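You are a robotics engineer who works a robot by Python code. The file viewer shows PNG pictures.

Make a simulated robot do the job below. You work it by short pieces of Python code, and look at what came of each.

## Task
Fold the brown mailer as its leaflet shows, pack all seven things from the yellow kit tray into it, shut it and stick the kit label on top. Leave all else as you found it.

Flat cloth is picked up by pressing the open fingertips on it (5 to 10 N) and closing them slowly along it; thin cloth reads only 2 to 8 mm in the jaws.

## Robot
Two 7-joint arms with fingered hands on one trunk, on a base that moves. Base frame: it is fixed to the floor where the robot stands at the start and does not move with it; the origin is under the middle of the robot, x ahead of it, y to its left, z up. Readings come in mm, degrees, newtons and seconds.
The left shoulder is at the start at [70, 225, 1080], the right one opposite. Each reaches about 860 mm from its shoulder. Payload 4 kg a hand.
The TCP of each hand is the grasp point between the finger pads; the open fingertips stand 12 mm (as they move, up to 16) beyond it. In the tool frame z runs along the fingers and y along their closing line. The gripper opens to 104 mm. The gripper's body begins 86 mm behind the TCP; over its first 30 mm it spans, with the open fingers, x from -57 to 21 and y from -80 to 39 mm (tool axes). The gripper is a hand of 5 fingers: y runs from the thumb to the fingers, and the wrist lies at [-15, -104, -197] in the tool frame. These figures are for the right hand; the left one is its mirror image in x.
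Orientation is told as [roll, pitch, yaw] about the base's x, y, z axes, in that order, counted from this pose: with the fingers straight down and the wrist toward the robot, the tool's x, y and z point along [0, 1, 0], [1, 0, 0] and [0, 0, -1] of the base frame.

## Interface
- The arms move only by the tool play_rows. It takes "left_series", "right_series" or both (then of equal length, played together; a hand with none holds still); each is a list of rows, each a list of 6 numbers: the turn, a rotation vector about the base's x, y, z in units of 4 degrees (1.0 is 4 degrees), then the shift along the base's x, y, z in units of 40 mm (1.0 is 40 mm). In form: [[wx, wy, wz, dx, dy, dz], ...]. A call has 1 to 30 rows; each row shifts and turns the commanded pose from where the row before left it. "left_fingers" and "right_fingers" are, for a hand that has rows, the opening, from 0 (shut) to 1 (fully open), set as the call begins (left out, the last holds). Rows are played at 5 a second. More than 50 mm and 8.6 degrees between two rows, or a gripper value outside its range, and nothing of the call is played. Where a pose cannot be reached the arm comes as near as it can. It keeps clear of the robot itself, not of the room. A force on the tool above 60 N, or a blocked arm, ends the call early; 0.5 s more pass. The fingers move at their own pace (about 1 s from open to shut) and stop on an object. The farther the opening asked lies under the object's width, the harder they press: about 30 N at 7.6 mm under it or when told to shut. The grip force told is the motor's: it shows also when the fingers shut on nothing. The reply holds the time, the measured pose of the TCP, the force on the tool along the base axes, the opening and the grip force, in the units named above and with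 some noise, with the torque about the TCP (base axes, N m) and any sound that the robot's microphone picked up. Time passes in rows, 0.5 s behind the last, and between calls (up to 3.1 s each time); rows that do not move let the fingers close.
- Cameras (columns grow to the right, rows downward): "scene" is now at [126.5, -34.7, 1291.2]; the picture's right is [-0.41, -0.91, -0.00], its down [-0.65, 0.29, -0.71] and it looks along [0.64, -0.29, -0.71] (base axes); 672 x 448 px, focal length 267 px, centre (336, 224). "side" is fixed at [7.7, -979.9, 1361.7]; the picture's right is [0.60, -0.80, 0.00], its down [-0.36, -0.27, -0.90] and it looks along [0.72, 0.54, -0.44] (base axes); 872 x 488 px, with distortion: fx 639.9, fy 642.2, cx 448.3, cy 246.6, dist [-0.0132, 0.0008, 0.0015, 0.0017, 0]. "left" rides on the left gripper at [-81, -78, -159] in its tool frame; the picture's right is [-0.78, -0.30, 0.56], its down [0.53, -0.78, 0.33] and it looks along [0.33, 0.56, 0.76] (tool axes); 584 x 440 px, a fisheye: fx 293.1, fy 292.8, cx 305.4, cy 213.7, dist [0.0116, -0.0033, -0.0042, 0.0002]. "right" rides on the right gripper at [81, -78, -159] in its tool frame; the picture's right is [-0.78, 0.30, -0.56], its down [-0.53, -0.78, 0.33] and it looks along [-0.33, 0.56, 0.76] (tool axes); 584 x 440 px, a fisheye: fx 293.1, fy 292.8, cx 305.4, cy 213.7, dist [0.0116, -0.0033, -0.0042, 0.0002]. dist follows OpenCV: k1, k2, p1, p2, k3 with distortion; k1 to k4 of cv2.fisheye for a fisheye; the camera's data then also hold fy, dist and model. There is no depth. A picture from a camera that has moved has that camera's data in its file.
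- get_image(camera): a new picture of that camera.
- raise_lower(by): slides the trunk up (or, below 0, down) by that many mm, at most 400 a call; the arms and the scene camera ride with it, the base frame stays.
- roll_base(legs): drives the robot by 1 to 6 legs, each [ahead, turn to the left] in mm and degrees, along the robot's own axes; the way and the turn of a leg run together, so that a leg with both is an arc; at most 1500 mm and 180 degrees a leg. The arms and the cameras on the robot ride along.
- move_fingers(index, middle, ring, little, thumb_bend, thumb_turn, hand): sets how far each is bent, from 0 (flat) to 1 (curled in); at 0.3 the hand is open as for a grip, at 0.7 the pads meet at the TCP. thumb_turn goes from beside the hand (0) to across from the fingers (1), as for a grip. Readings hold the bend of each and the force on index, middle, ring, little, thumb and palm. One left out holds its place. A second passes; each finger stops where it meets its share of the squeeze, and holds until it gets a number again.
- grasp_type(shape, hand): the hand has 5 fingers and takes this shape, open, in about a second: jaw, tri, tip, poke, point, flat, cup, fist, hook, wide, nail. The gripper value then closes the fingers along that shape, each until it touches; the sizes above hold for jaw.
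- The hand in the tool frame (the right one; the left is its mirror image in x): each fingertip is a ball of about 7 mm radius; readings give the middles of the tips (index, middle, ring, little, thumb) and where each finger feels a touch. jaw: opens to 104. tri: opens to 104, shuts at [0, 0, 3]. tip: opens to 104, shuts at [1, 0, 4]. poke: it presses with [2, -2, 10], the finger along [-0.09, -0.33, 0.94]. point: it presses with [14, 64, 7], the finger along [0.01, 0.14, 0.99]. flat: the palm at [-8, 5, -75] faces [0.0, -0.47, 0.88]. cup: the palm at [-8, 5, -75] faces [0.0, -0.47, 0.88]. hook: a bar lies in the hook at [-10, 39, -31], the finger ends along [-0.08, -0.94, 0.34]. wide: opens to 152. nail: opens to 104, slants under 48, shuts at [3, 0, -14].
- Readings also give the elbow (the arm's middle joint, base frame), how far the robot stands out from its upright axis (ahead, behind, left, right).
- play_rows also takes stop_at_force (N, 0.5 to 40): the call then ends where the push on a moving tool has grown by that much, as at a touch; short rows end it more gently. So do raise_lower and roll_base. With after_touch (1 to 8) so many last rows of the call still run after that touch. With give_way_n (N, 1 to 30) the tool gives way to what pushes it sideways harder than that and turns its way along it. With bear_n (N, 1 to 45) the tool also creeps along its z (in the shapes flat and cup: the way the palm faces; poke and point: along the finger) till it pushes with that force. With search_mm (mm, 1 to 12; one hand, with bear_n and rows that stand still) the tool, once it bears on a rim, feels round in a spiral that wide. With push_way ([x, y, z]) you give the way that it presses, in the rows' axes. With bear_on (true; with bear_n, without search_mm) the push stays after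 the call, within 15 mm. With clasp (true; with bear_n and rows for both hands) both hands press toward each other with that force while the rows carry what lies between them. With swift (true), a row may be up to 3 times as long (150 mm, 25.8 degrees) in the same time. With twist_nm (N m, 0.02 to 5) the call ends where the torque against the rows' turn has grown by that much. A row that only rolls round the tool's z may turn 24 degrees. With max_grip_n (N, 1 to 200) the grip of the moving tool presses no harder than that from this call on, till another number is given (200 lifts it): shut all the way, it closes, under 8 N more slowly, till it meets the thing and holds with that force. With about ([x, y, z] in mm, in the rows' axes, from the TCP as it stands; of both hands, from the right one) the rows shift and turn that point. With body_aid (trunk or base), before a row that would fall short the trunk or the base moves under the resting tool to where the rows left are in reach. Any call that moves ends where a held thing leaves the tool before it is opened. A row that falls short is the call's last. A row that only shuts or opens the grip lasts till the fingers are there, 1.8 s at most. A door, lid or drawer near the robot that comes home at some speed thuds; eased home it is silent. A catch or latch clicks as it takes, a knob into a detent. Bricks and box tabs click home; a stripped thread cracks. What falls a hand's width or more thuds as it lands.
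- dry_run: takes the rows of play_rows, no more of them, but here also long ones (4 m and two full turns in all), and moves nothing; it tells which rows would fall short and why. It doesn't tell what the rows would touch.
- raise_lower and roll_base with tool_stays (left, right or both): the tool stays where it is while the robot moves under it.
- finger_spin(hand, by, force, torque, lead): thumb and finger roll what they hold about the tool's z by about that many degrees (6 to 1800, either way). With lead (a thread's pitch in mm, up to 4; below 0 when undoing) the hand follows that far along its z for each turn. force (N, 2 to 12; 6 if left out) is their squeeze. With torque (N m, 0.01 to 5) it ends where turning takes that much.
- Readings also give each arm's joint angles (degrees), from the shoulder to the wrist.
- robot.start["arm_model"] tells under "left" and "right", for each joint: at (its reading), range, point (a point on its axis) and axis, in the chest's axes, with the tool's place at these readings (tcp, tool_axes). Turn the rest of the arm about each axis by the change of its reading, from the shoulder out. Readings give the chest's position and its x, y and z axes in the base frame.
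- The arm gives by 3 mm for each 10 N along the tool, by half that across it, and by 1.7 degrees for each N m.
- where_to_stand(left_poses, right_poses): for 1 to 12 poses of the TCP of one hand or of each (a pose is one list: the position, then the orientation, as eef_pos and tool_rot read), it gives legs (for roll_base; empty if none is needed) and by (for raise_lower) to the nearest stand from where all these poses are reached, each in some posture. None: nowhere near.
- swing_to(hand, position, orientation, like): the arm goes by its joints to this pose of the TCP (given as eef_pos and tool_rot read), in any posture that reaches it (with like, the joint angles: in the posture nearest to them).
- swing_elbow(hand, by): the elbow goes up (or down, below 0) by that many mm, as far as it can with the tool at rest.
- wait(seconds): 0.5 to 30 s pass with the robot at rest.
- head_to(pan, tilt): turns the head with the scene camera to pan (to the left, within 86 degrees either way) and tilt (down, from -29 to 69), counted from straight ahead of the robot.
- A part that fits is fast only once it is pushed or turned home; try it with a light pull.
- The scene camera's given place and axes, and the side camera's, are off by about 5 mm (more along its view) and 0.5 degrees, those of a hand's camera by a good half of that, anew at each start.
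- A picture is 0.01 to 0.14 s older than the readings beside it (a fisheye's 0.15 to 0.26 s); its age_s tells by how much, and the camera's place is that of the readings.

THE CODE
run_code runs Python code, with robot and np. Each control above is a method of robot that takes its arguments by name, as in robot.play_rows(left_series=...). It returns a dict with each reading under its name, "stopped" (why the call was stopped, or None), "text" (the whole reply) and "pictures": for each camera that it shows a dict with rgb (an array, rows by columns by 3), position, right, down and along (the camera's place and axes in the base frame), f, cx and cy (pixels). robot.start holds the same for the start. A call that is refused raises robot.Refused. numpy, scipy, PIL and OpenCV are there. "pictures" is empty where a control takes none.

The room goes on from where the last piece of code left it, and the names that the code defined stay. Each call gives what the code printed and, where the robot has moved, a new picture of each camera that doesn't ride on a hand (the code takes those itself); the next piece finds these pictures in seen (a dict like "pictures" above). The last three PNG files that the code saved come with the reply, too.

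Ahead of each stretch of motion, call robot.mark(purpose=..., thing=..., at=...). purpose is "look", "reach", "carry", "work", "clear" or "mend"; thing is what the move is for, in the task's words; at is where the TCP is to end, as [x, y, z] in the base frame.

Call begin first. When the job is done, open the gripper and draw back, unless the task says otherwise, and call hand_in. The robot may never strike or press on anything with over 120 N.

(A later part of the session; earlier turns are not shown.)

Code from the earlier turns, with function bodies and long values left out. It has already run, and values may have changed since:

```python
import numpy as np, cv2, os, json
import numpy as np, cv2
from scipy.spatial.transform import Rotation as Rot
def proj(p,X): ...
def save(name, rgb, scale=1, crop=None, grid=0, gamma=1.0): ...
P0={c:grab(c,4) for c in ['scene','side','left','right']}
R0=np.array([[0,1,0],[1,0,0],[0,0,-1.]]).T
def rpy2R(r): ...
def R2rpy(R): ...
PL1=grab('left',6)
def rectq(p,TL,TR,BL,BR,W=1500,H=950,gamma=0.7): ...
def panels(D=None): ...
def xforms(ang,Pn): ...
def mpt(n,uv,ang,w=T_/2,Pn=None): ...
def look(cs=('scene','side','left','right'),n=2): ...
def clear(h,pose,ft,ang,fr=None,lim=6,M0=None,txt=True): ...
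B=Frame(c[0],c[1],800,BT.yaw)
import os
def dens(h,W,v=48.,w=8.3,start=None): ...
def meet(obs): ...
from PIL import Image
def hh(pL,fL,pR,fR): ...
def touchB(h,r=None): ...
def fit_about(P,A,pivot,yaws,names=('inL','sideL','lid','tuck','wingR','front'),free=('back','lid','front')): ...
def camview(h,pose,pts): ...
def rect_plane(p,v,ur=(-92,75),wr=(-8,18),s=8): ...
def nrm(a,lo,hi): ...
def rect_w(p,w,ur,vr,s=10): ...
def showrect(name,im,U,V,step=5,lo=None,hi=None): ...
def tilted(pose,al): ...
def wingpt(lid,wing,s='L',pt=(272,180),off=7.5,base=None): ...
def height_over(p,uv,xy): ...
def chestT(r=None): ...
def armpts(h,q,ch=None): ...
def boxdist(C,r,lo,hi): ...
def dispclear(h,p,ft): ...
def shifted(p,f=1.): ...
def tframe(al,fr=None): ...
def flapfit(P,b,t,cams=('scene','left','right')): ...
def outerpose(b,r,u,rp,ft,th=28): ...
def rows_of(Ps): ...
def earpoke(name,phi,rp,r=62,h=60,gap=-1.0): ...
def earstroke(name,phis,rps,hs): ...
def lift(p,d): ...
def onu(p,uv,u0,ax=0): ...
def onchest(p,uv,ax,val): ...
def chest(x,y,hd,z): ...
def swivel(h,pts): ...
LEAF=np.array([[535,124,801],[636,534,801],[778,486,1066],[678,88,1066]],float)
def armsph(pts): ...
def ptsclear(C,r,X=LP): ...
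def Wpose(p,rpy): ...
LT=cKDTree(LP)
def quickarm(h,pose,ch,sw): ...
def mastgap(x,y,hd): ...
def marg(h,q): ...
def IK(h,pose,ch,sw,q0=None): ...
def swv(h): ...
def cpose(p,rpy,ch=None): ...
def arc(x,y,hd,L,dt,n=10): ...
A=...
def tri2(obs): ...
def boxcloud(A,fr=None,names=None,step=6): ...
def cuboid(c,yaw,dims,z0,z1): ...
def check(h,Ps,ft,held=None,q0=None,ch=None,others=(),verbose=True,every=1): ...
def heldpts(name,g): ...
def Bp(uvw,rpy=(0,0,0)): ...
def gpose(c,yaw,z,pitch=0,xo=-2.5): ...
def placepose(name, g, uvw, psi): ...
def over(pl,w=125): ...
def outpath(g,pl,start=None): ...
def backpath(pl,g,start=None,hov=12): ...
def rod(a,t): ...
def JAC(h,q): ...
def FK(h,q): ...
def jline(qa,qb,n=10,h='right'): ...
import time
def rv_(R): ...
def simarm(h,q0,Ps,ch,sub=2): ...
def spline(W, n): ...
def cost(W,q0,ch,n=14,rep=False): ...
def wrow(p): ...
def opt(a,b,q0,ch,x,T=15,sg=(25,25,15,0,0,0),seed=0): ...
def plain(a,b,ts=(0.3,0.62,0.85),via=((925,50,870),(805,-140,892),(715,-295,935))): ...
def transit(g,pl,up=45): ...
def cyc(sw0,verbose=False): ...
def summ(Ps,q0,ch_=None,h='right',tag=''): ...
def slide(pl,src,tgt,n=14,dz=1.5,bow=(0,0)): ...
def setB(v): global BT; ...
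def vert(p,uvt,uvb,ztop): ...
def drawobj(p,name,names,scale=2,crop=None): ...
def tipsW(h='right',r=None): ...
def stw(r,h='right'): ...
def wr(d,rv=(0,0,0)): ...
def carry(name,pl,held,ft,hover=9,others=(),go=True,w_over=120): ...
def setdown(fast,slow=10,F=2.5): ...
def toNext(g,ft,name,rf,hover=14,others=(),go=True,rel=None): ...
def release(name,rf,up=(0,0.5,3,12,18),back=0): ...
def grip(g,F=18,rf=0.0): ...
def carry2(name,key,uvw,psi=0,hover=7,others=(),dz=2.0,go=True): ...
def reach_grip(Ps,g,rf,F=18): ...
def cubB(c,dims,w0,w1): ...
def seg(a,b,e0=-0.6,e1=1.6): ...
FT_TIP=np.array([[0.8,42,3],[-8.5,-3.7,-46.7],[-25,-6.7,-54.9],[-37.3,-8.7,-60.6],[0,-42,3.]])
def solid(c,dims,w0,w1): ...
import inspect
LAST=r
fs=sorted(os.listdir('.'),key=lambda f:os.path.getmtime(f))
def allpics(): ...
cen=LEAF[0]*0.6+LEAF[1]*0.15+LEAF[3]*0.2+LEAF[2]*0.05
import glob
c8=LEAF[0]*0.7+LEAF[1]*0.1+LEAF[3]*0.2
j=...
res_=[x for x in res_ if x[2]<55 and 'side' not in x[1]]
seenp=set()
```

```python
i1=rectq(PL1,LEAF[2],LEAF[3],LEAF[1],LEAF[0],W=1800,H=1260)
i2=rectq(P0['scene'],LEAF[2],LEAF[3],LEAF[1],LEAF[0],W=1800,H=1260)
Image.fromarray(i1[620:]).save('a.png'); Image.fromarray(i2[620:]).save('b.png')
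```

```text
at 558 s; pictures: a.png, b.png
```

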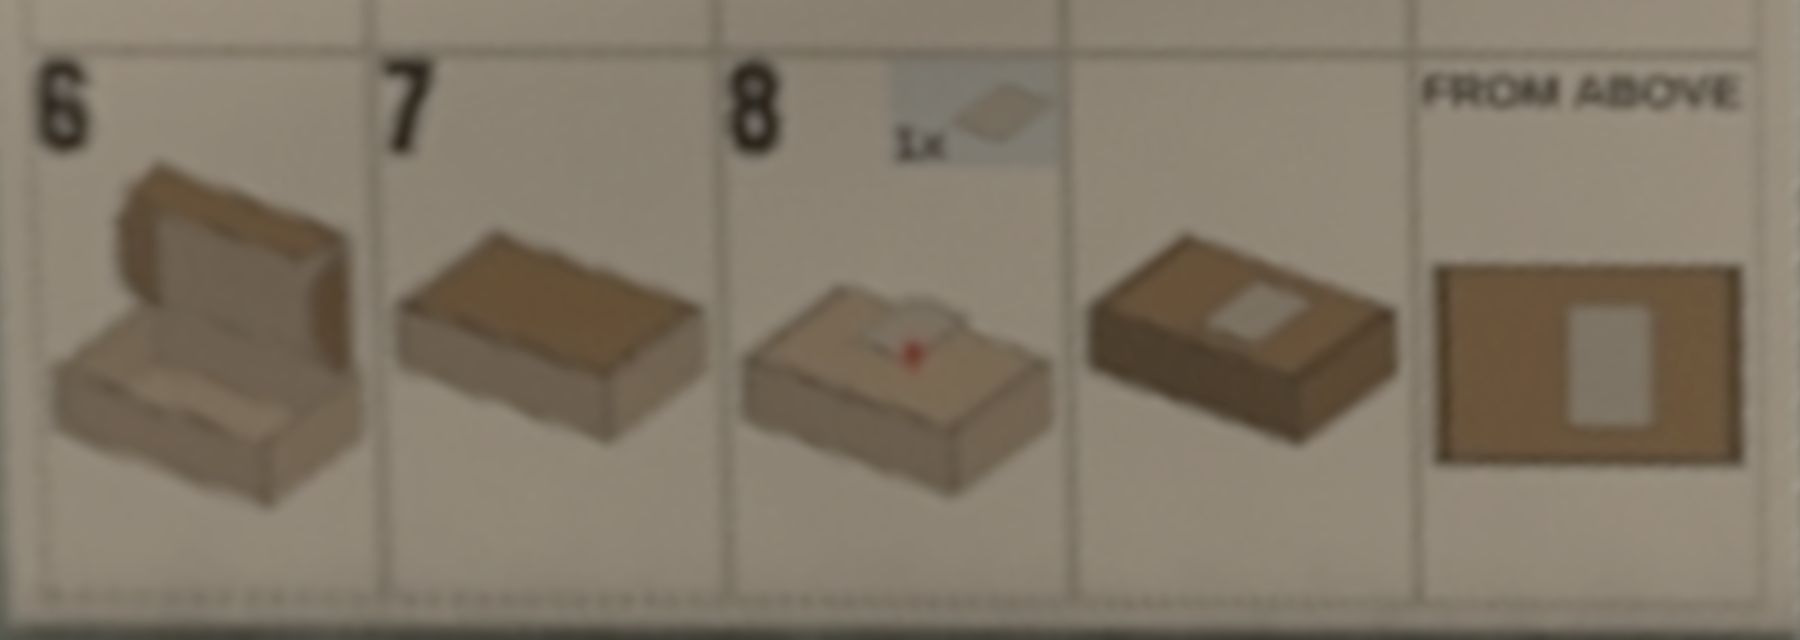

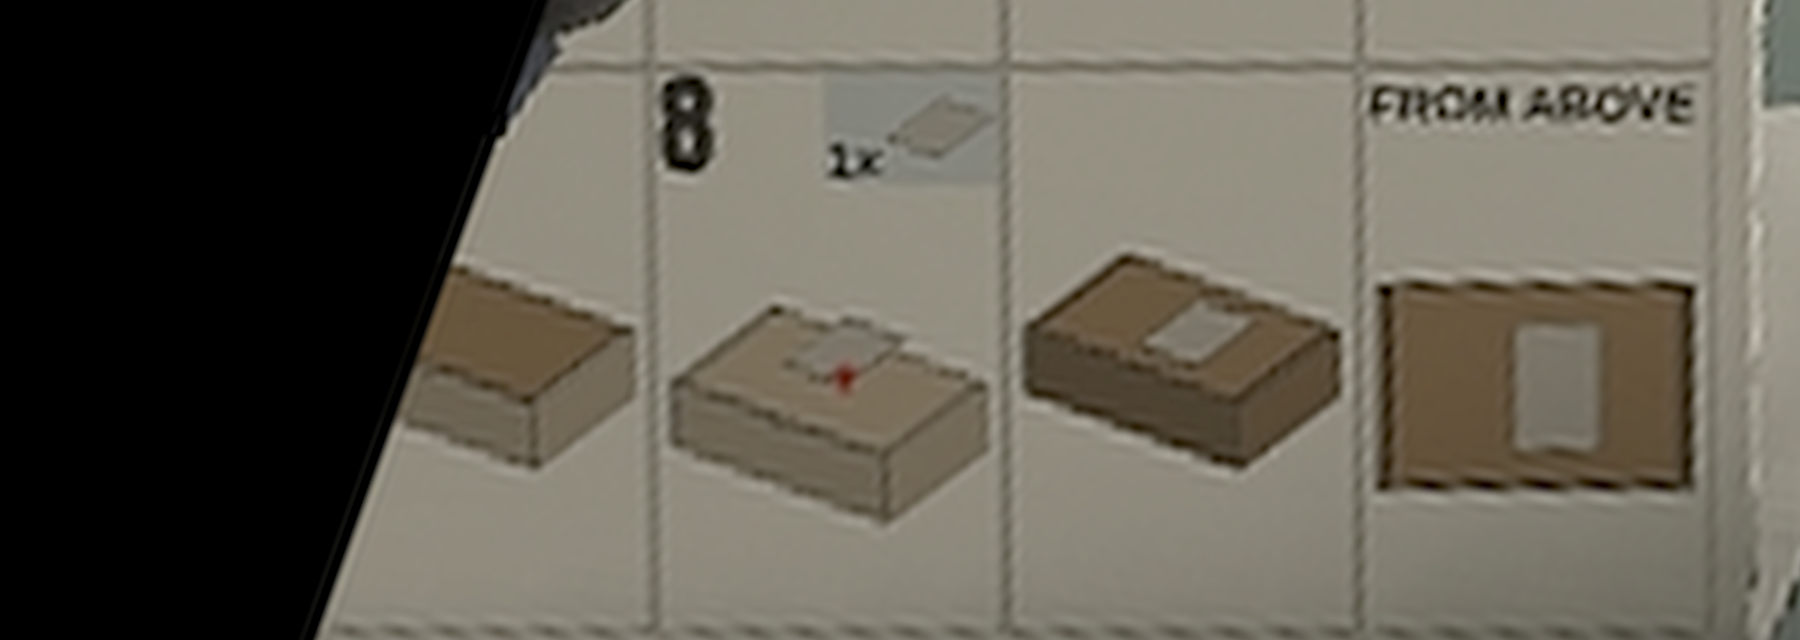

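```python
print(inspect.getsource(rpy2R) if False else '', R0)
def tipft(op,h):
    f=FT_TIP.copy(); g=8+ (60-8)*op
    f[0]=[1.5,g-1,3.5]; f[4]=[0,-g,3]
    if h=='left': f[:,0]*=-1
    return f
def AA(Lam,wing=0,tuck=0,back=83,wl=None,wr_=None):
    a=dict(A); a.update(back=back,lid=180-back-Lam,wingL=wing if wl is None else wl,wingR=wing if wr_ is None else wr_,tuck=tuck); return a
def rotv(ax,d): return Rot.from_rotvec(np.array(ax,float)*np.radians(d)).as_matrix()
def toW(p,R): return (B.w(p),B.R@R)
def wingpose(h,a,s=125,d=58,mis=0,gam=0,out=0):
    sg=1 if h=='left' else -1; n='wingL' if h=='left' else 'wingR'; M=xforms(a,panels())[n]
    dd=M[:3,:3]@[0,sg,0]; y=-M[:3,2]; z=-dd; x=np.cross(y,z); R=np.c_[x,y,z]
    # gam: hand comes from the +s side; mis>0: hand comes from the inner side
    sdir=M[:3,0]
    z1=-(dd*np.cos(np.radians(gam))+sdir*np.sin(np.radians(gam))); x1=np.cross(y,z1)
    m=np.radians(mis); z2=z1*np.cos(m)+y*np.sin(m); y2=np.cross(z2,x1)
    R=np.c_[x1,y2,z2]; p=mpt(n,(175.5+s,sg*(127+d)),a)-3*z2-out*z1
    return toW(p,R)
def tuckpose(a,v=-60,aa=58,mis=0,out=0,side=0):
    M=xforms(a,panels())['tuck']; dd=M[:3,0]; y=-M[:3,2]
    z1=-(dd*np.cos(np.radians(side))+np.array([0,-1,0])*np.sin(np.radians(side))); x1=np.cross(y,z1)
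    m=np.radians(mis); z2=z1*np.cos(m)+y*np.sin(m); y2=np.cross(z2,x1)
    return toW(mpt('tuck',(355+aa,v),a)-3*z2-out*z1,np.c_[x1,y2,z2])
def showp(pz): return B.l(pz[0]).round().tolist(),R2rpy(B.R.T@pz[1]).round().tolist(),'z',(B.R.T@pz[1][:,2]).round(2).tolist(),'wrist',B.l(pz[0]+pz[1]@[0,-104,-197]).round().tolist()
for th,mis in ((0,20),(60,0),(120,-25)):
    a=AA(100,0,th); pz=tuckpose(a,mis=mis); print('tuck',th,showp(pz),clear('right',pz,tipft(0,'right'),a,lim=15))
for Lam,th,mis,gam in ((103.5,0,20,15),(100,45,0,15),(92,93,-20,22),(70,93,-20,40),(55,92,-20,52),(45,91,-20,60)):
    a=AA(Lam,th,60,back=83 if Lam>80 else 87); pz=wingpose('right',a,mis=mis,gam=gam); pl=wingpose('left',a,mis=mis,gam=gam)
    print('wing',Lam,th,showp(pz),clear('right',pz,tipft(0,'right'),a,lim=18),hh(pl,tipft(0,'left'),pz,tipft(0,'right')))
pt=FK('right',LAST['right_joint angles'])[2]; print(pt.round(),np.linalg.norm(np.diff(pt,axis=0),axis=1).round())
```

```text
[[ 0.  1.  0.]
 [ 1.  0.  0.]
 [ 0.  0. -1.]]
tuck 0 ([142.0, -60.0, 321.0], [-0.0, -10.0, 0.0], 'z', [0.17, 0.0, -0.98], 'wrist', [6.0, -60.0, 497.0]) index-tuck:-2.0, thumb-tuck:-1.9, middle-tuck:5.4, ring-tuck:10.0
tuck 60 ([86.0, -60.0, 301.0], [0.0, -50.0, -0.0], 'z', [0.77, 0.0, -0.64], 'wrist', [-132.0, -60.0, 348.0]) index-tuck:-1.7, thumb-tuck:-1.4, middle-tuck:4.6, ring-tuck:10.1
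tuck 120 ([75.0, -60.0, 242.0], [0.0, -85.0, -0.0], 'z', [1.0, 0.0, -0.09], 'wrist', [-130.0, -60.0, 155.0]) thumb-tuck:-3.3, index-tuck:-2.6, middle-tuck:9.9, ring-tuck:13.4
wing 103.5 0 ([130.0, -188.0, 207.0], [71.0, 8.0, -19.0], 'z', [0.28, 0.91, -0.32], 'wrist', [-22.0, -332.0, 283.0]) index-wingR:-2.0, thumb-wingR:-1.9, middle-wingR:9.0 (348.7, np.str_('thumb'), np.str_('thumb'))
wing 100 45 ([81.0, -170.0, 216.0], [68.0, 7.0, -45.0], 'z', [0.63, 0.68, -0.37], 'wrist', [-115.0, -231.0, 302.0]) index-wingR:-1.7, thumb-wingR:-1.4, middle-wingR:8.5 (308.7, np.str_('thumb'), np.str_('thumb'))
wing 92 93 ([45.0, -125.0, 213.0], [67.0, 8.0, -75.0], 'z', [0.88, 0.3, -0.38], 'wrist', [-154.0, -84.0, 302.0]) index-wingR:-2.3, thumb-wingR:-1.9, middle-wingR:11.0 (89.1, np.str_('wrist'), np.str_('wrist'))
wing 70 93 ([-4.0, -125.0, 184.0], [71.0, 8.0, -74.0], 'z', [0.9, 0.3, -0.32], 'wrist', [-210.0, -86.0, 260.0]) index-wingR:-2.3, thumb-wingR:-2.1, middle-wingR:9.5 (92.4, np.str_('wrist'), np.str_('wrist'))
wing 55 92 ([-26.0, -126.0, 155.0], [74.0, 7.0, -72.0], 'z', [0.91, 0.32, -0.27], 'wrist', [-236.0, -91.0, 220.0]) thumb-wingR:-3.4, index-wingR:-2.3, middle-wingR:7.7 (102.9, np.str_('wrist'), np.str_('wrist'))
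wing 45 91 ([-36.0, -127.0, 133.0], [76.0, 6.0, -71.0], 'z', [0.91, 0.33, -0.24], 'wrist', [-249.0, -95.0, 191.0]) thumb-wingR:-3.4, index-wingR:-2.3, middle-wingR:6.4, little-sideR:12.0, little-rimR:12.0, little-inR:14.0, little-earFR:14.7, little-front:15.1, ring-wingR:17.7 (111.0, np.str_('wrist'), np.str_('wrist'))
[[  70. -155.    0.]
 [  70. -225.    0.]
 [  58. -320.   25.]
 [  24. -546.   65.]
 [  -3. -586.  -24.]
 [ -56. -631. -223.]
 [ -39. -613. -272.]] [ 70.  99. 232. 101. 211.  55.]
at 558 s; pictures: none, as the robot has not moved
```

```python
def ori(h,az,el,rho):
    a,e=np.radians(az),np.radians(el); z=np.array([np.cos(a)*np.cos(e),np.sin(a)*np.cos(e),-np.sin(e)]); y=np.array([np.cos(a)*np.sin(e),np.sin(a)*np.sin(e),np.cos(e)])
    y=rotv(z,rho if h=='right' else -rho)@y; return np.c_[np.cross(y,z),y,z]
def unori(h,R):
    z=R[:,2]; az=np.degrees(np.arctan2(z[1],z[0])); el=np.degrees(np.arcsin(-z[2])); R_=ori(h,az,el,0)
    rho=np.degrees(np.arctan2(np.cross(R_[:,1],R[:,1])@z,R_[:,1]@R[:,1])); return np.round([az,el,rho if h=='right' else -rho]).tolist()
print(unori('right',B.R.T@wingpose('right',AA(45,91,60,87),mis=-20,gam=60)[1]),unori('left',B.R.T@wingpose('left',AA(45,91,60,87),mis=-20,gam=60)[1]))
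def touchpose(h,n,uv,a,R,gap=0):
    # closed tip pinch touching the outer face of panel n
    M=xforms(a,panels())[n]; nrm=-M[:3,2]; ft=tipft(0,h); T=ft[[0,4]]@R.T; k=(T@nrm).argmin()
    return toW(mpt(n,uv,a)+nrm*(1.5+7.3+gap)-T[k],R)
for o in ((45,50,70),(60,50,70),(45,60,60),(60,55,80),(70,45,70)):
  for Lam in (45,20,0):
    a=AA(Lam,90,{45:60,20:104,0:90}[Lam],87); pr_=touchpose('right','lid',(175.5+150,-60),a,ori('right',*o))
    print(o,Lam,showp(pr_)[0],showp(pr_)[-1],clear('right',pr_,tipft(0,'right'),a,lim=14))
for o in ((-25,35,70),(-25,45,70),(-35,40,60),(-20,40,90)):
  for Lam,th in ((45,60),(42,85),(35,103),(20,105)):
    a=AA(Lam,90,th,87); pl_=touchpose('left','tuck',(355+45,45),a,ori('left',*o)); pr_=touchpose('right','lid',(175.5+150,-60),a,ori('right',60,50,70))
    print(o,Lam,th,showp(pl_)[0],showp(pl_)[-1],clear('left',pl_,tipft(0,'left'),a,lim=14),hh(pl_,tipft(0,'left'),pr_,tipft(0,'right'))[0])
```

```text
[20.0, 14.0, 96.0] [-20.0, 14.0, 96.0]
(45, 50, 70) 45 [1.0, -65.0, 201.0] [-177.0, -105.0, 329.0] little-tuck:-9.3, little-lid:-8.7, ring-lid:-4.9, ring-tuck:-4.1, thumb-lid:-3.0, thumb-tuck:-2.7, little-wingR:0.7, middle-lid:9.5, middle-tuck:9.9, index-lid:12.3
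(45, 50, 70) 20 [-37.0, -65.0, 149.0] [-215.0, -105.0, 277.0] thumb-lid:-0.6, little-lid:3.4, little-tuck:3.4, ring-lid:6.7, ring-tuck:7.1, index-lid:8.3, thumb-tuck:8.6, little-wingR:9.0
(45, 50, 70) 0 [-49.0, -65.0, 98.0] [-227.0, -105.0, 226.0] thumb-lid:-0.6, index-lid:3.9, little-lid:13.8, little-tuck:13.8
(60, 50, 70) 45 [2.0, -64.0, 201.0] [-159.0, -148.0, 329.0] thumb-lid:-1.5, thumb-tuck:-0.7, little-lid:-0.1, little-tuck:1.7, little-wingR:2.7, ring-lid:2.9, ring-tuck:6.3, index-lid:13.0, thenar-lid:13.2, thenar-tuck:13.2
(60, 50, 70) 20 [-36.0, -64.0, 149.0] [-197.0, -148.0, 277.0] thumb-lid:-0.6, little-lid:8.3, index-lid:8.6, little-wingR:9.9, thumb-tuck:10.2, ring-lid:10.5, little-tuck:11.8
(60, 50, 70) 0 [-48.0, -64.0, 98.0] [-209.0, -148.0, 226.0] thumb-lid:-0.6, index-lid:3.9, little-lid:13.8
(45, 60, 60) 45 [2.0, -64.0, 202.0] [-163.0, -101.0, 347.0] thumb-lid:-0.6, thumb-tuck:0.7, little-lid:4.2, little-tuck:4.2, ring-lid:5.9, ring-tuck:6.0, little-wingR:12.1, index-lid:13.0
(45, 60, 60) 20 [-36.0, -64.0, 149.0] [-201.0, -101.0, 294.0] thumb-lid:-0.6, index-lid:8.7, thumb-tuck:11.3
(45, 60, 60) 0 [-48.0, -64.0, 98.0] [-213.0, -101.0, 243.0] thumb-lid:-0.6, index-lid:4.1
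(60, 55, 80) 45 [2.0, -64.0, 201.0] [-150.0, -124.0, 352.0] little-lid:-1.7, little-tuck:-1.2, thumb-lid:-0.6, ring-lid:2.2, thumb-tuck:2.2, ring-tuck:3.8, little-wingR:4.1, index-lid:11.6
(60, 55, 80) 20 [-36.0, -64.0, 148.0] [-188.0, -124.0, 299.0] thumb-lid:-0.6, index-lid:6.8, little-lid:9.6, little-tuck:10.3, ring-lid:11.7, little-wingR:12.4, thumb-tuck:12.5, ring-tuck:13.9
(60, 55, 80) 0 [-48.0, -64.0, 97.0] [-200.0, -124.0, 248.0] thumb-lid:-0.6, index-lid:2.0
(70, 45, 70) 45 [3.0, -63.0, 201.0] [-145.0, -184.0, 316.0] thumb-lid:-1.4, thumb-tuck:0.1, little-lid:3.5, little-wingR:4.5, ring-lid:5.4, little-tuck:8.3, thenar-lid:8.9, thenar-tuck:8.9, ring-tuck:10.8, ring-wingR:12.7, index-lid:13.3
(70, 45, 70) 20 [-35.0, -63.0, 149.0] [-183.0, -184.0, 263.0] thumb-lid:-0.6, little-lid:7.0, little-wingR:7.8, index-lid:9.1, ring-lid:9.4, thumb-tuck:10.4
(70, 45, 70) 0 [-47.0, -63.0, 98.0] [-195.0, -184.0, 212.0] thumb-lid:-0.6, index-lid:4.4, little-lid:8.7, little-wingR:9.5, ring-lid:11.2, little-rimR:11.2, little-inR:11.2
(-25, 35, 70) 45 60 [-75.0, 52.0, 213.0] [-281.0, 40.0, 297.0] thumb-tuck:-0.6, index-tuck:2.5, little-tuck:9.7, ring-tuck:10.5 63.2
(-25, 35, 70) 42 85 [-84.0, 42.0, 180.0] [-290.0, 30.0, 264.0] index-tuck:0.1, thumb-tuck:2.2 67.7
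(-25, 35, 70) 35 103 [-83.0, 42.0, 149.0] [-290.0, 30.0, 232.0] index-tuck:0.1, thumb-tuck:6.3 67.1
(-25, 35, 70) 20 105 [-93.0, 42.0, 101.0] [-299.0, 30.0, 185.0] index-tuck:0.1, thumb-front:4.3, thumb-tuck:8.4 68.2
(-25, 45, 70) 45 60 [-74.0, 52.0, 213.0] [-264.0, 33.0, 327.0] thumb-tuck:-0.6, index-tuck:1.6 36.4
(-25, 45, 70) 42 85 [-84.0, 42.0, 181.0] [-274.0, 23.0, 295.0] index-tuck:0.1, thumb-tuck:3.3 37.9
(-25, 45, 70) 35 103 [-84.0, 42.0, 149.0] [-274.0, 23.0, 264.0] index-tuck:0.1, thumb-tuck:7.3 36.2
(-25, 45, 70) 20 105 [-93.0, 42.0, 102.0] [-283.0, 23.0, 216.0] index-tuck:-1.4, thumb-front:4.9, thumb-tuck:9.2, index-lid:12.0, middle-tuck:12.5 36.7
(-35, 40, 60) 45 60 [-73.0, 51.0, 214.0] [-275.0, 82.0, 301.0] thumb-tuck:-0.6, index-tuck:3.2 83.0
(-35, 40, 60) 42 85 [-84.0, 44.0, 180.0] [-287.0, 76.0, 266.0] index-tuck:0.1, thumb-tuck:2.9 91.3
(-35, 40, 60) 35 103 [-84.0, 44.0, 148.0] [-287.0, 76.0, 235.0] index-tuck:0.1, thumb-tuck:8.1, middle-tuck:11.6 90.5
(-35, 40, 60) 20 105 [-93.0, 44.0, 101.0] [-296.0, 76.0, 188.0] index-tuck:-3.2, thumb-front:2.4, middle-tuck:5.4, index-lid:8.4, thumb-tuck:10.8 91.5
(-20, 40, 90) 45 60 [-83.0, 40.0, 210.0] [-260.0, -6.0, 337.0] index-tuck:0.1, thumb-tuck:0.3, ring-tuck:9.6 26.1
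(-20, 40, 90) 42 85 [-82.0, 40.0, 182.0] [-260.0, -6.0, 309.0] index-tuck:0.1, thumb-tuck:3.2 21.3
(-20, 40, 90) 35 103 [-82.0, 40.0, 151.0] [-260.0, -6.0, 277.0] index-tuck:0.1, thumb-tuck:5.0 16.4
(-20, 40, 90) 20 105 [-91.0, 40.0, 104.0] [-269.0, -6.0, 230.0] index-tuck:0.1, thumb-tuck:5.7, thumb-front:9.4 16.8
at 558 s; pictures: none, as the robot has not moved
```

```python
Sd=look(['side'],8)['side']
save('a.png',Sd['rgb'],10,(140,205,270,300),gamma=0.7,grid=10)
p_=P0['scene']; uv=proj(p_,np.array([[550,-10,870.]]))[0]; print(uv)
save('b.png',p_['rgb'],9,(int(uv[0]-60),int(uv[1]-50),int(uv[0]+60),int(uv[1]+60)),gamma=0.7,grid=10)
p_=P0['left']; uv=proj(p_,np.array([[550,-10,870.]]))[0]; print(uv)
save('c.png',p_['rgb'],9,(int(uv[0]-60),int(uv[1]-50),int(uv[0]+60),min(440,int(uv[1]+60))),gamma=0.7,grid=10)
```

```text
[242.96009309 238.47973731]
[376.55851216 324.68454256]
at 558 s; pictures: a.png, b.png, c.png
```

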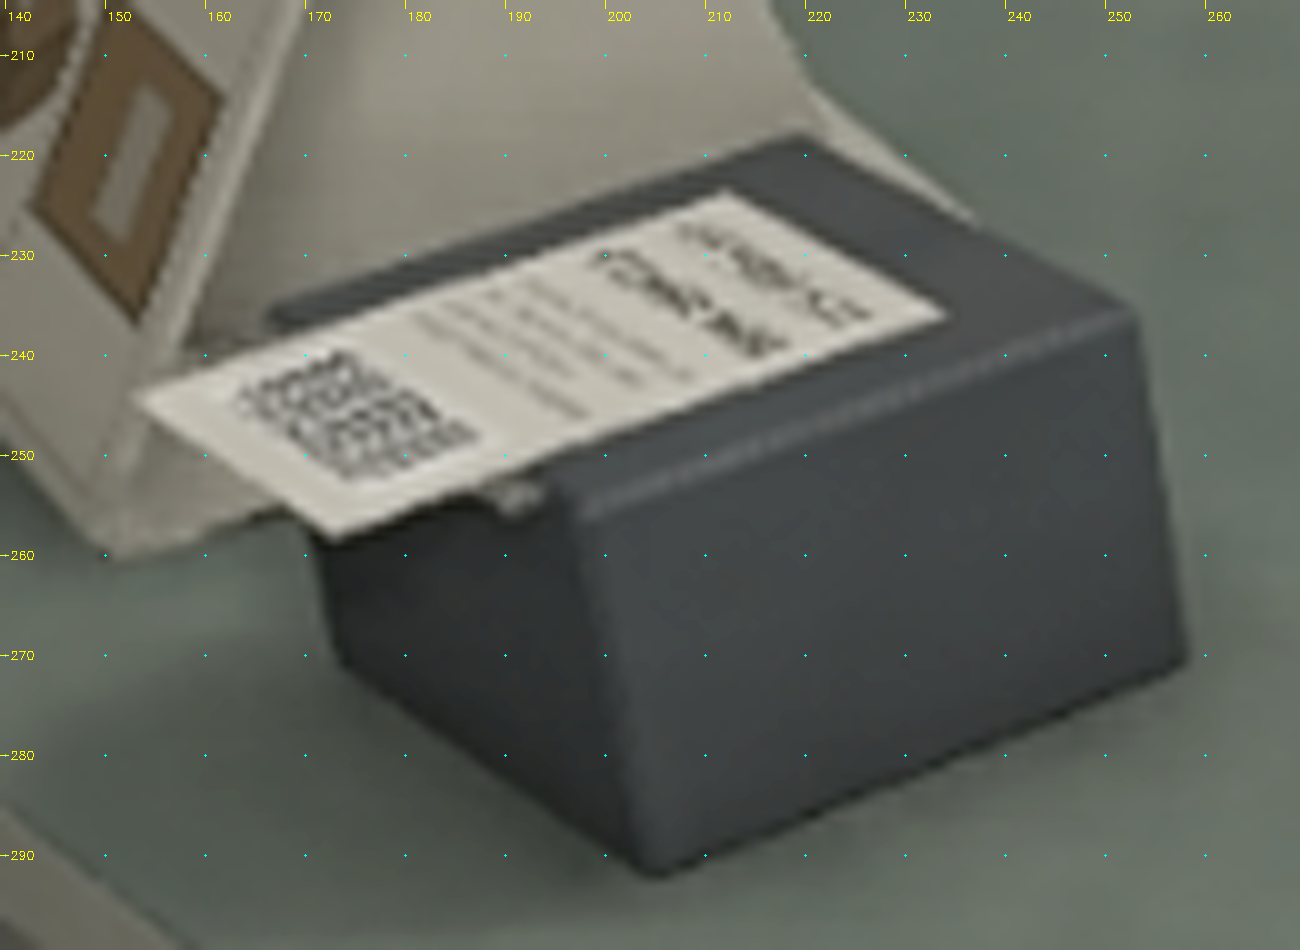

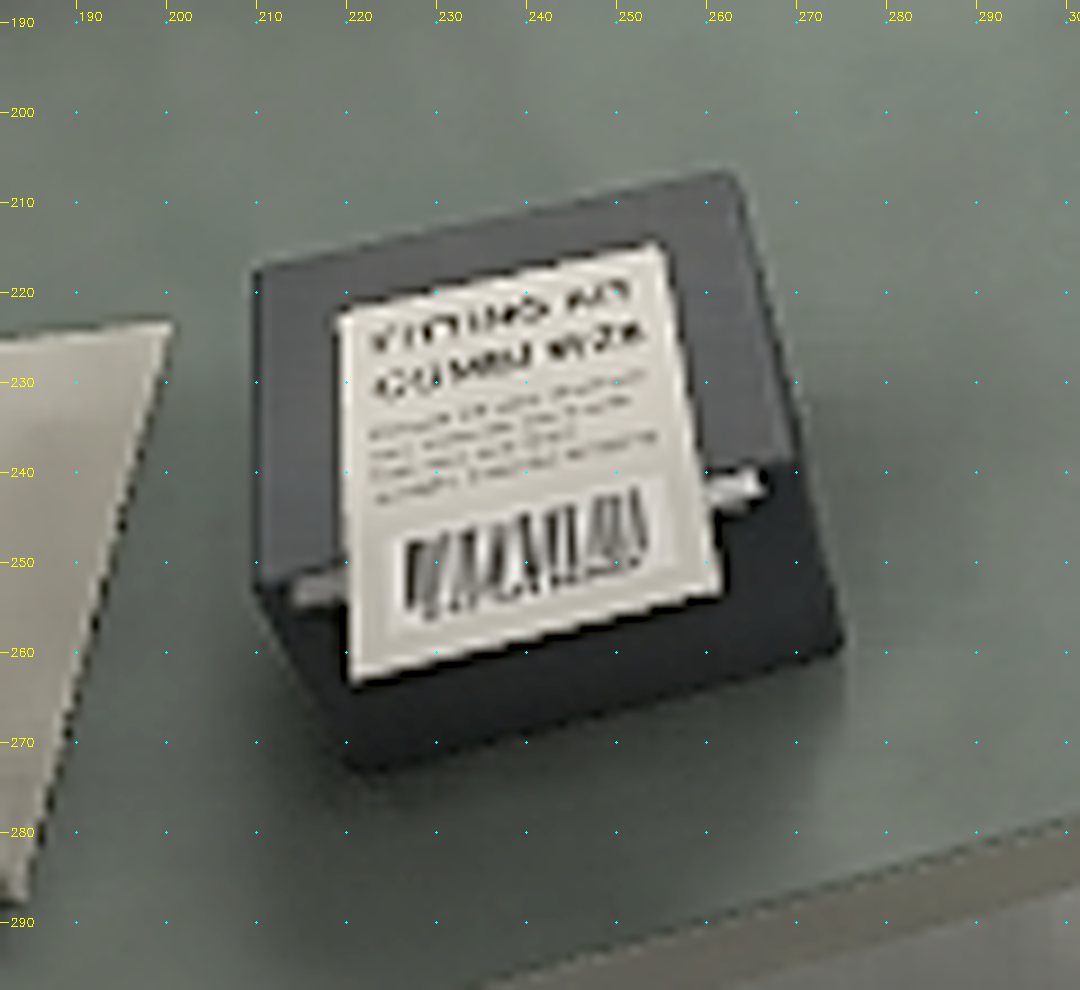

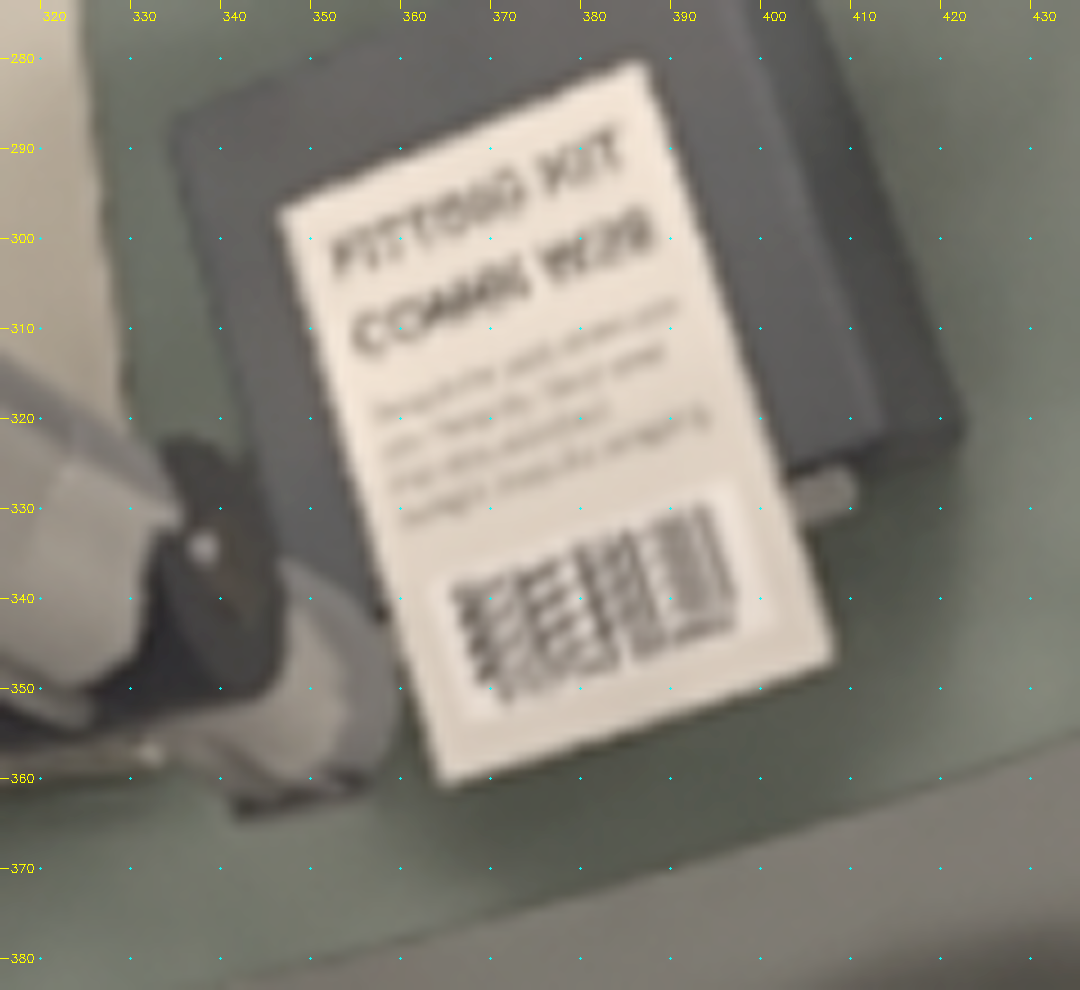

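```python
LAB=dict(c=np.array([553,-10.5,880.]),yaw=-5.5)
def labpose(c,yaw,tilt=0,az=0,el=25,inset=45,h='left'):
    Rl_=rotv([0,0,1],yaw)@rotv([0,1,0],tilt); R=Rl_@ori(h,az,el,0)
    return (np.array(c)+Rl_@[-inset,0,0]-3*R[:,2],R)
def seqs(side=25,vt=-70,laz=0):
    Rr_=[];Ll=[]
    tk=[tuckpose(AA(L_,0,th),v=vt,mis=m,side=side) for L_,th,m in ((103.5,0,20),(100,30,10),(100,60,0),(100,90,-12),(100,120,-25))]
    Rr_+=[tuckpose(AA(103.5),v=vt,mis=20,side=side,out=50)]+tk+[tuckpose(AA(100,0,110),v=vt,mis=-20,side=side,out=60)]
    WG=((103.5,0,20,15),(100,45,0,15),(92,93,-20,22),(70,93,-20,40),(55,92,-20,52),(45,91,-20,60))
    for h,Lst in (('right',Rr_),('left',Ll)):
        Lst+=[wingpose(h,AA(103.5),mis=20,gam=15,out=60)]+[wingpose(h,AA(L_,th,60,back=83 if L_>80 else 87),mis=m,gam=g) for L_,th,m,g in WG]+[wingpose(h,AA(45,91,60,87),mis=-20,gam=60,out=50)]
    Rr_+=[Bp((-60,-190,200))[:1]+(B.R@ori('right',45,35,70),)]
    Rr_+=[touchpose('right','lid',(175.5+135,-55),AA(L_,90,90,87),ori('right',60,60,45),gap=g) for L_,g in ((45,30),(45,0),(20,0),(0,0))]
    Rr_+=[(B.w((35,-17,130)),B.R@ori('right',60,60,45)),(B.w((35,-17,97)),B.R@ori('right',60,60,45)),(B.w((-45,-17,97)),B.R@ori('right',60,60,45))]
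    Ll+=[(B.w((-150,130,200)),B.R@ori('left',-25,30,80))]+[touchpose('left','tuck',(355+45,45),AA(L_,90,th,87),ori('left',-28,40,75),gap=g) for L_,th,g in ((45,60,25),(45,60,0),(35,103,0),(20,105,0),(20,105,40))]
    g=labpose(LAB['c'],LAB['yaw'],az=laz)
    Ll+=[(g[0]+[-50,-60,30],g[1]),(g[0]+[-45,0,0],g[1]),g,labpose(LAB['c']+[-20,0,60],LAB['yaw'],tilt=15,az=laz),labpose(B.w((0,-17,140)),B.yaw,tilt=18,az=laz),labpose(B.w((0,-17,105)),B.yaw,tilt=18,az=laz)]
    return Rr_,Ll
Rr_,Ll=seqs()
DR=dens('right',Rr_[1:],v=70,w=14,start=Rr_[0]); DL=dens('left',Ll[1:],v=70,w=14,start=Ll[0]); print(len(DR),len(DL))
def evalarm(h,first,D_,ch_,sw,q0=None):
    q,e,pts=IK(h,first,ch_,sw,q0)
    if e>3: return None
    S=simarm(h,q,D_,ch_,sub=1); mm=[marg(h,s[0]) for s in S]; i=int(np.argmin([m[0] for m in mm]))
    lf=min(float((LT.query(armsph(s[1])[0])[0]-armsph(s[1])[1]).min()) for s in S[::2]) if h=='left' else 999
    return dict(m=mm[i],i=i,err=round(max(s[2] for s in S),1),q4=(round(min(s[0][3] for s in S)),round(max(s[0][3] for s in S))),q6=(round(min(s[0][5] for s in S)),round(max(s[0][5] for s in S))),sw=[round(swivel(h,FK(h,s[0])[2])) for s in S[::6]],leaf=round(lf),q0=q.round().tolist())
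t0=time.time()
for D_ in (520,570,620):
  for lat in (40,120):
    for z in (1200,1290):
        o=B.w((-D_,lat,0)); ch_=chest(o[0],o[1],-10,z)
        print('---',D_,lat,z,o[:2].round())
        for sw in (40,70):
            print(' R',sw,evalarm('right',Rr_[0],DR,ch_,sw)); print(' L',sw,evalarm('left',Ll[0],DL,ch_,sw))
print(time.time()-t0)
```

```text
, 7), 'i': 24, 'err': np.float64(7.8), 'q4': (76, 141), 'q6': (-92, 27), 'sw': [42, 43, 58, 113, 73, 110, 80, 76], 'leaf': 999, 'q0': [71.0, 31.0, -30.0, 83.0, 51.0, -87.0, 42.0]}
 L 40 {'m': (0, 4), 'i': 27, 'err': np.float64(25.4), 'q4': (97, 144), 'q6': (-108, -45), 'sw': [35, 2, -4, -6, -132, 10, 14], 'leaf': 68, 'q0': [32.0, 32.0, -23.0, 99.0, 52.0, -45.0, 76.0]}
 R 70 {'m': (0, 7), 'i': 15, 'err': np.float64(14.9), 'q4': (76, 141), 'q6': (-92, 26), 'sw': [73, 65, 70, 103, 73, 110, 80, 76], 'leaf': 999, 'q0': [88.0, 45.0, -64.0, 83.0, 71.0, -69.0, 52.0]}
 L 70 {'m': (0, 6), 'i': 11, 'err': np.float64(25.3), 'q4': (97, 144), 'q6': (-115, -31), 'sw': [63, 29, 22, 18, -123, 23, 29], 'leaf': 33, 'q0': [50.0, 49.0, -56.0, 99.0, 50.0, -26.0, 101.0]}
--- 520 120 1290 [ 209. -272.]
 R 40 {'m': (0, 7), 'i': 27, 'err': np.float64(29.9), 'q4': (67, 127), 'q6': (-76, 35), 'sw': [41, 40, 57, 107, 37, 94, 88, 81], 'leaf': 999, 'q0': [58.0, 32.0, -28.0, 87.0, 46.0, -79.0, 41.0]}
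 L 40 {'m': (0, 2), 'i': 4, 'err': np.float64(5.4), 'q4': (84, 134), 'q6': (-88, -34), 'sw': [33, -24, -35, -34, -160, -16, -14], 'leaf': 107, 'q0': [25.0, 29.0, -25.0, 91.0, 56.0, -34.0, 64.0]}
 R 70 {'m': (0, 7), 'i': 16, 'err': np.float64(13.7), 'q4': (67, 127), 'q6': (-84, 50), 'sw': [72, 16, 34, 91, 62, 96, 88, 81], 'leaf': 999, 'q0': [76.0, 46.0, -62.0, 87.0, 63.0, -62.0, 54.0]}
 L 70 {'m': (6, 2), 'i': 13, 'err': np.float64(11.6), 'q4': (84, 134), 'q6': (-96, -22), 'sw': [58, -10, -19, -22, -149, -5, -4], 'leaf': 69, 'q0': [42.0, 45.0, -57.0, 91.0, 47.0, -16.0, 97.0]}
--- 570 40 1200 [ 146. -342.]
 R 40 {'m': (0, 7), 'i': 26, 'err': np.float64(43.3), 'q4': (74, 137), 'q6': (-96, 22), 'sw': [41, 36, 48, 117, 58, 88, 86, 82], 'leaf': 999, 'q0': [77.0, 19.0, -35.0, 69.0, 44.0, -82.0, 43.0]}
 L 40 {'m': (0, 4), 'i': 11, 'err': np.float64(18.2), 'q4': (85, 144), 'q6': (-105, -42), 'sw': [39, 13, 12, 11, -168, 77, 23], 'leaf': 127, 'q0': [38.0, 34.0, -20.0, 82.0, 71.0, -44.0, 55.0]}
 R 70 {'m': (0, 7), 'i': 14, 'err': np.float64(281.5), 'q4': (71, 144), 'q6': (-65, 98), 'sw': [72, 62, 0, -66, -22, 70, 132, 136], 'leaf': 999, 'q0': [91.0, 29.0, -66.0, 69.0, 66.0, -67.0, 54.0]}
 L 70 {'m': (0, 6), 'i': 11, 'err': np.float64(30.8), 'q4': (85, 144), 'q6': (-115, -21), 'sw': [71, 51, 40, 37, -160, 94, 52], 'leaf': 94, 'q0': [53.0, 50.0, -54.0, 82.0, 88.0, -25.0, 62.0]}
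--- 570 40 1290 [ 146. -342.]
 R 40 {'m': (5, 7), 'i': 26, 'err': np.float64(20.7), 'q4': (65, 125), 'q6': (-77, 35), 'sw': [41, 26, 40, 105, 29, 71, 81, 74], 'leaf': 999, 'q0': [66.0, 20.0, -35.0, 73.0, 40.0, -75.0, 44.0]}
 L 40 {'m': (1, 1), 'i': 27, 'err': np.float64(3.7), 'q4': (76, 132), 'q6': (-90, -33), 'sw': [39, -16, -19, -22, 157, 56, 4], 'leaf': 146, 'q0': [33.0, 31.0, -21.0, 74.0, 79.0, -37.0, 40.0]}
 R 70 {'m': (0, 7), 'i': 12, 'err': np.float64(78.8), 'q4': (65, 125), 'q6': (-89, 20), 'sw': [71, 39, 92, 91, 58, 79, 84, 77], 'leaf': 999, 'q0': [80.0, 31.0, -66.0, 73.0, 59.0, -61.0, 56.0]}
 L 70 {'m': (0, 4), 'i': 1, 'err': np.float64(303.4), 'q4': (76, 144), 'q6': (-96, -8), 'sw': [78, 10, 6, 4, -179, 69, 15], 'leaf': 112, 'q0': [46.0, 45.0, -53.0, 74.0, 104.0, -19.0, 39.0]}
--- 570 120 1200 [ 159. -263.]
 R 40 {'m': (0, 7), 'i': 25, 'err': np.float64(22.7), 'q4': (62, 135), 'q6': (-86, 34), 'sw': [42, 43, 58, 122, 67, 101, 81, 78], 'leaf': 999, 'q0': [76.0, 27.0, -34.0, 67.0, 50.0, -80.0, 36.0]}
 L 40 {'m': (0, 4), 'i': 27, 'err': np.float64(23.4), 'q4': (87, 144), 'q6': (-103, -41), 'sw': [37, 8, 6, 5, -154, 37, 26], 'leaf': 90, 'q0': [40.0, 29.0, -27.0, 86.0, 57.0, -42.0, 70.0]}
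 R 70 {'m': (0, 7), 'i': 15, 'err': np.float64(4.2), 'q4': (62, 135), 'q6': (-87, 36), 'sw': [73, 52, 59, 104, 74, 101, 81, 78], 'leaf': 999, 'q0': [91.0, 37.0, -67.0, 67.0, 73.0, -65.0, 44.0]}
 L 70 {'m': (0, 6), 'i': 11, 'err': np.float64(23.4), 'q4': (87, 144), 'q6': (-115, -26), 'sw': [65, 32, 32, 31, -140, 58, 51], 'leaf': 58, 'q0': [57.0, 44.0, -60.0, 86.0, 62.0, -23.0, 89.0]}
--- 570 120 1290 [ 159. -263.]
 R 40 {'m': (7, 7), 'i': 27, 'err': np.float64(22.2), 'q4': (51, 122), 'q6': (-70, 37), 'sw': [41, 40, 57, 112, 34, 82, 91, 83], 'leaf': 999, 'q0': [65.0, 28.0, -31.0, 72.0, 47.0, -74.0, 36.0]}
 L 40 {'m': (0, 2), 'i': 5, 'err': np.float64(8.3), 'q4': (78, 134), 'q6': (-83, -30), 'sw': [36, -19, -27, -24, 179, 8, -3], 'leaf': 118, 'q0': [34.0, 26.0, -28.0, 78.0, 64.0, -32.0, 56.0]}
 R 70 {'m': (0, 7), 'i': 17, 'err': np.float64(2.1), 'q4': (51, 122), 'q6': (-79, 47), 'sw': [72, 27, 38, 90, 64, 90, 92, 84], 'leaf': 999, 'q0': [80.0, 39.0, -65.0, 72.0, 67.0, -58.0, 46.0]}
 L 70 {'m': (4, 2), 'i': 13, 'err': np.float64(38.3), 'q4': (78, 133), 'q6': (-88, -17), 'sw': [61, -9, -15, -16, -174, 15, 3], 'leaf': 87, 'q0': [49.0, 39.0, -61.0, 78.0, 68.0, -14.0, 76.0]}
--- 620 40 1200 [  96. -333.]
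 R 40 {'m': (0, 7), 'i': 25, 'err': np.float64(48.5), 'q4': (56, 128), 'q6': (-92, 29), 'sw': [42, 35, 47, 125, 68, 85, 92, 86], 'leaf': 999, 'q0': [84.0, 13.0, -38.0, 48.0, 46.0, -73.0, 35.0]}
 L 40 {'m': (0, 4), 'i': 28, 'err': np.float64(6.4), 'q4': (71, 144), 'q6': (-101, -38), 'sw': [41, 22, 24, 26, 174, 77, 35], 'leaf': 142, 'q0': [48.0, 31.0, -26.0, 67.0, 77.0, -42.0, 47.0]}
 R 70 {'m': (0, 7), 'i': 13, 'err': np.float64(236.1), 'q4': (53, 144), 'q6': (-60, 107), 'sw': [72, 52, 10, -65, -29, 80, 136, 136], 'leaf': 999, 'q0': [94.0, 20.0, -68.0, 48.0, 70.0, -62.0, 43.0]}
 L 70 {'m': (0, 7), 'i': 6, 'err': np.float64(19.5), 'q4': (71, 144), 'q6': (-113, -18), 'sw': [75, 66, 58, 60, -174, 104, 82], 'leaf': 116, 'q0': [61.0, 42.0, -59.0, 67.0, 102.0, -25.0, 47.0]}
--- 620 40 1290 [  96. -333.]
 R 40 {'m': (3, 7), 'i': 26, 'err': np.float64(28.6), 'q4': (47, 117), 'q6': (-74, 37), 'sw': [41, 26, 41, 112, 35, 71, 88, 79], 'leaf': 999, 'q0': [73.0, 15.0, -37.0, 54.0, 43.0, -67.0, 37.0]}
 L 40 {'m': (0, 1), 'i': 27, 'err': np.float64(16.8), 'q4': (60, 130), 'q6': (-76, -30), 'sw': [41, -8, -8, -8, 143, 52, 10], 'leaf': 156, 'q0': [43.0, 27.0, -26.0, 57.0, 88.0, -36.0, 29.0]}
 R 70 {'m': (0, 7), 'i': 16, 'err': np.float64(38.7), 'q4': (47, 117), 'q6': (-83, 48), 'sw': [72, 3, 26, 90, 59, 76, 90, 81], 'leaf': 999, 'q0': [84.0, 23.0, -68.0, 54.0, 65.0, -56.0, 46.0]}
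 L 70 {'m': (0, 5), 'i': 2, 'err': np.float64(888.0), 'q4': (60, 144), 'q6': (-58, 115), 'sw': [74, 85, -43, -50, 115, -17, -34], 'leaf': 135, 'q0': [55.0, 37.0, -59.0, 57.0, 121.0, -22.0, 22.0]}
--- 620 120 1200 [ 110. -254.]
 R 40 {'m': (0, 7), 'i': 26, 'err': np.float64(17.2), 'q4': (42, 127), 'q6': (-81, 43), 'sw': [42, 44, 60, 129, 62, 93, 91, 86], 'leaf': 999, 'q0': [84.0, 21.0, -37.0, 47.0, 52.0, -73.0, 28.0]}
 L 40 {'m': (0, 4), 'i': 27, 'err': np.float64(17.1), 'q4': (72, 144), 'q6': (-99, -36), 'sw': [39, 16, 17, 19, 172, 54, 39], 'leaf': 112, 'q0': [48.0, 25.0, -31.0, 71.0, 64.0, -39.0, 61.0]}
 R 70 {'m': (0, 7), 'i': 17, 'err': np.float64(1.2), 'q4': (42, 127), 'q6': (-82, 39), 'sw': [73, 46, 56, 106, 75, 93, 91, 86], 'leaf': 999, 'q0': [94.0, 27.0, -69.0, 47.0, 77.0, -62.0, 33.0]}
 L 70 {'m': (0, 6), 'i': 11, 'err': np.float64(41.0), 'q4': (72, 144), 'q6': (-115, -20), 'sw': [70, 44, 45, 47, -173, 78, 67], 'leaf': 85, 'q0': [63.0, 37.0, -63.0, 71.0, 79.0, -22.0, 72.0]}
--- 620 120 1290 [ 110. -254.]
 R 40 {'m': (7, 7), 'i': 26, 'err': np.float64(20.9), 'q4': (24, 115), 'q6': (-66, 48), 'sw': [42, 42, 59, 117, 37, 78, 98, 87], 'leaf': 999, 'q0': [73.0, 22.0, -35.0, 53.0, 49.0, -67.0, 28.0]}
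 L 40 {'m': (7, 2), 'i': 13, 'err': np.float64(8.9), 'q4': (62, 132), 'q6': (-86, -26), 'sw': [39, -1, -4, -3, 154, 32, 15], 'leaf': 132, 'q0': [44.0, 22.0, -32.0, 62.0, 75.0, -30.0, 44.0]}
 R 70 {'m': (0, 7), 'i': 21, 'err': np.float64(4.8), 'q4': (23, 115), 'q6': (-74, 47), 'sw': [72, 29, 41, 89, 65, 85, 99, 88], 'leaf': 999, 'q0': [84.0, 30.0, -67.0, 53.0, 72.0, -55.0, 36.0]}
 L 70 {'m': (0, 1), 'i': 1, 'err': np.float64(607.4), 'q4': (62, 144), 'q6': (-115, -6), 'sw': [78, 49, 29, 29, 179, 63, 48], 'leaf': 107, 'q0': [56.0, 32.0, -64.0, 62.0, 98.0, -14.0, 47.0]}
5.501652956008911
at 558 s; pictures: none, as the robot has not moved
```

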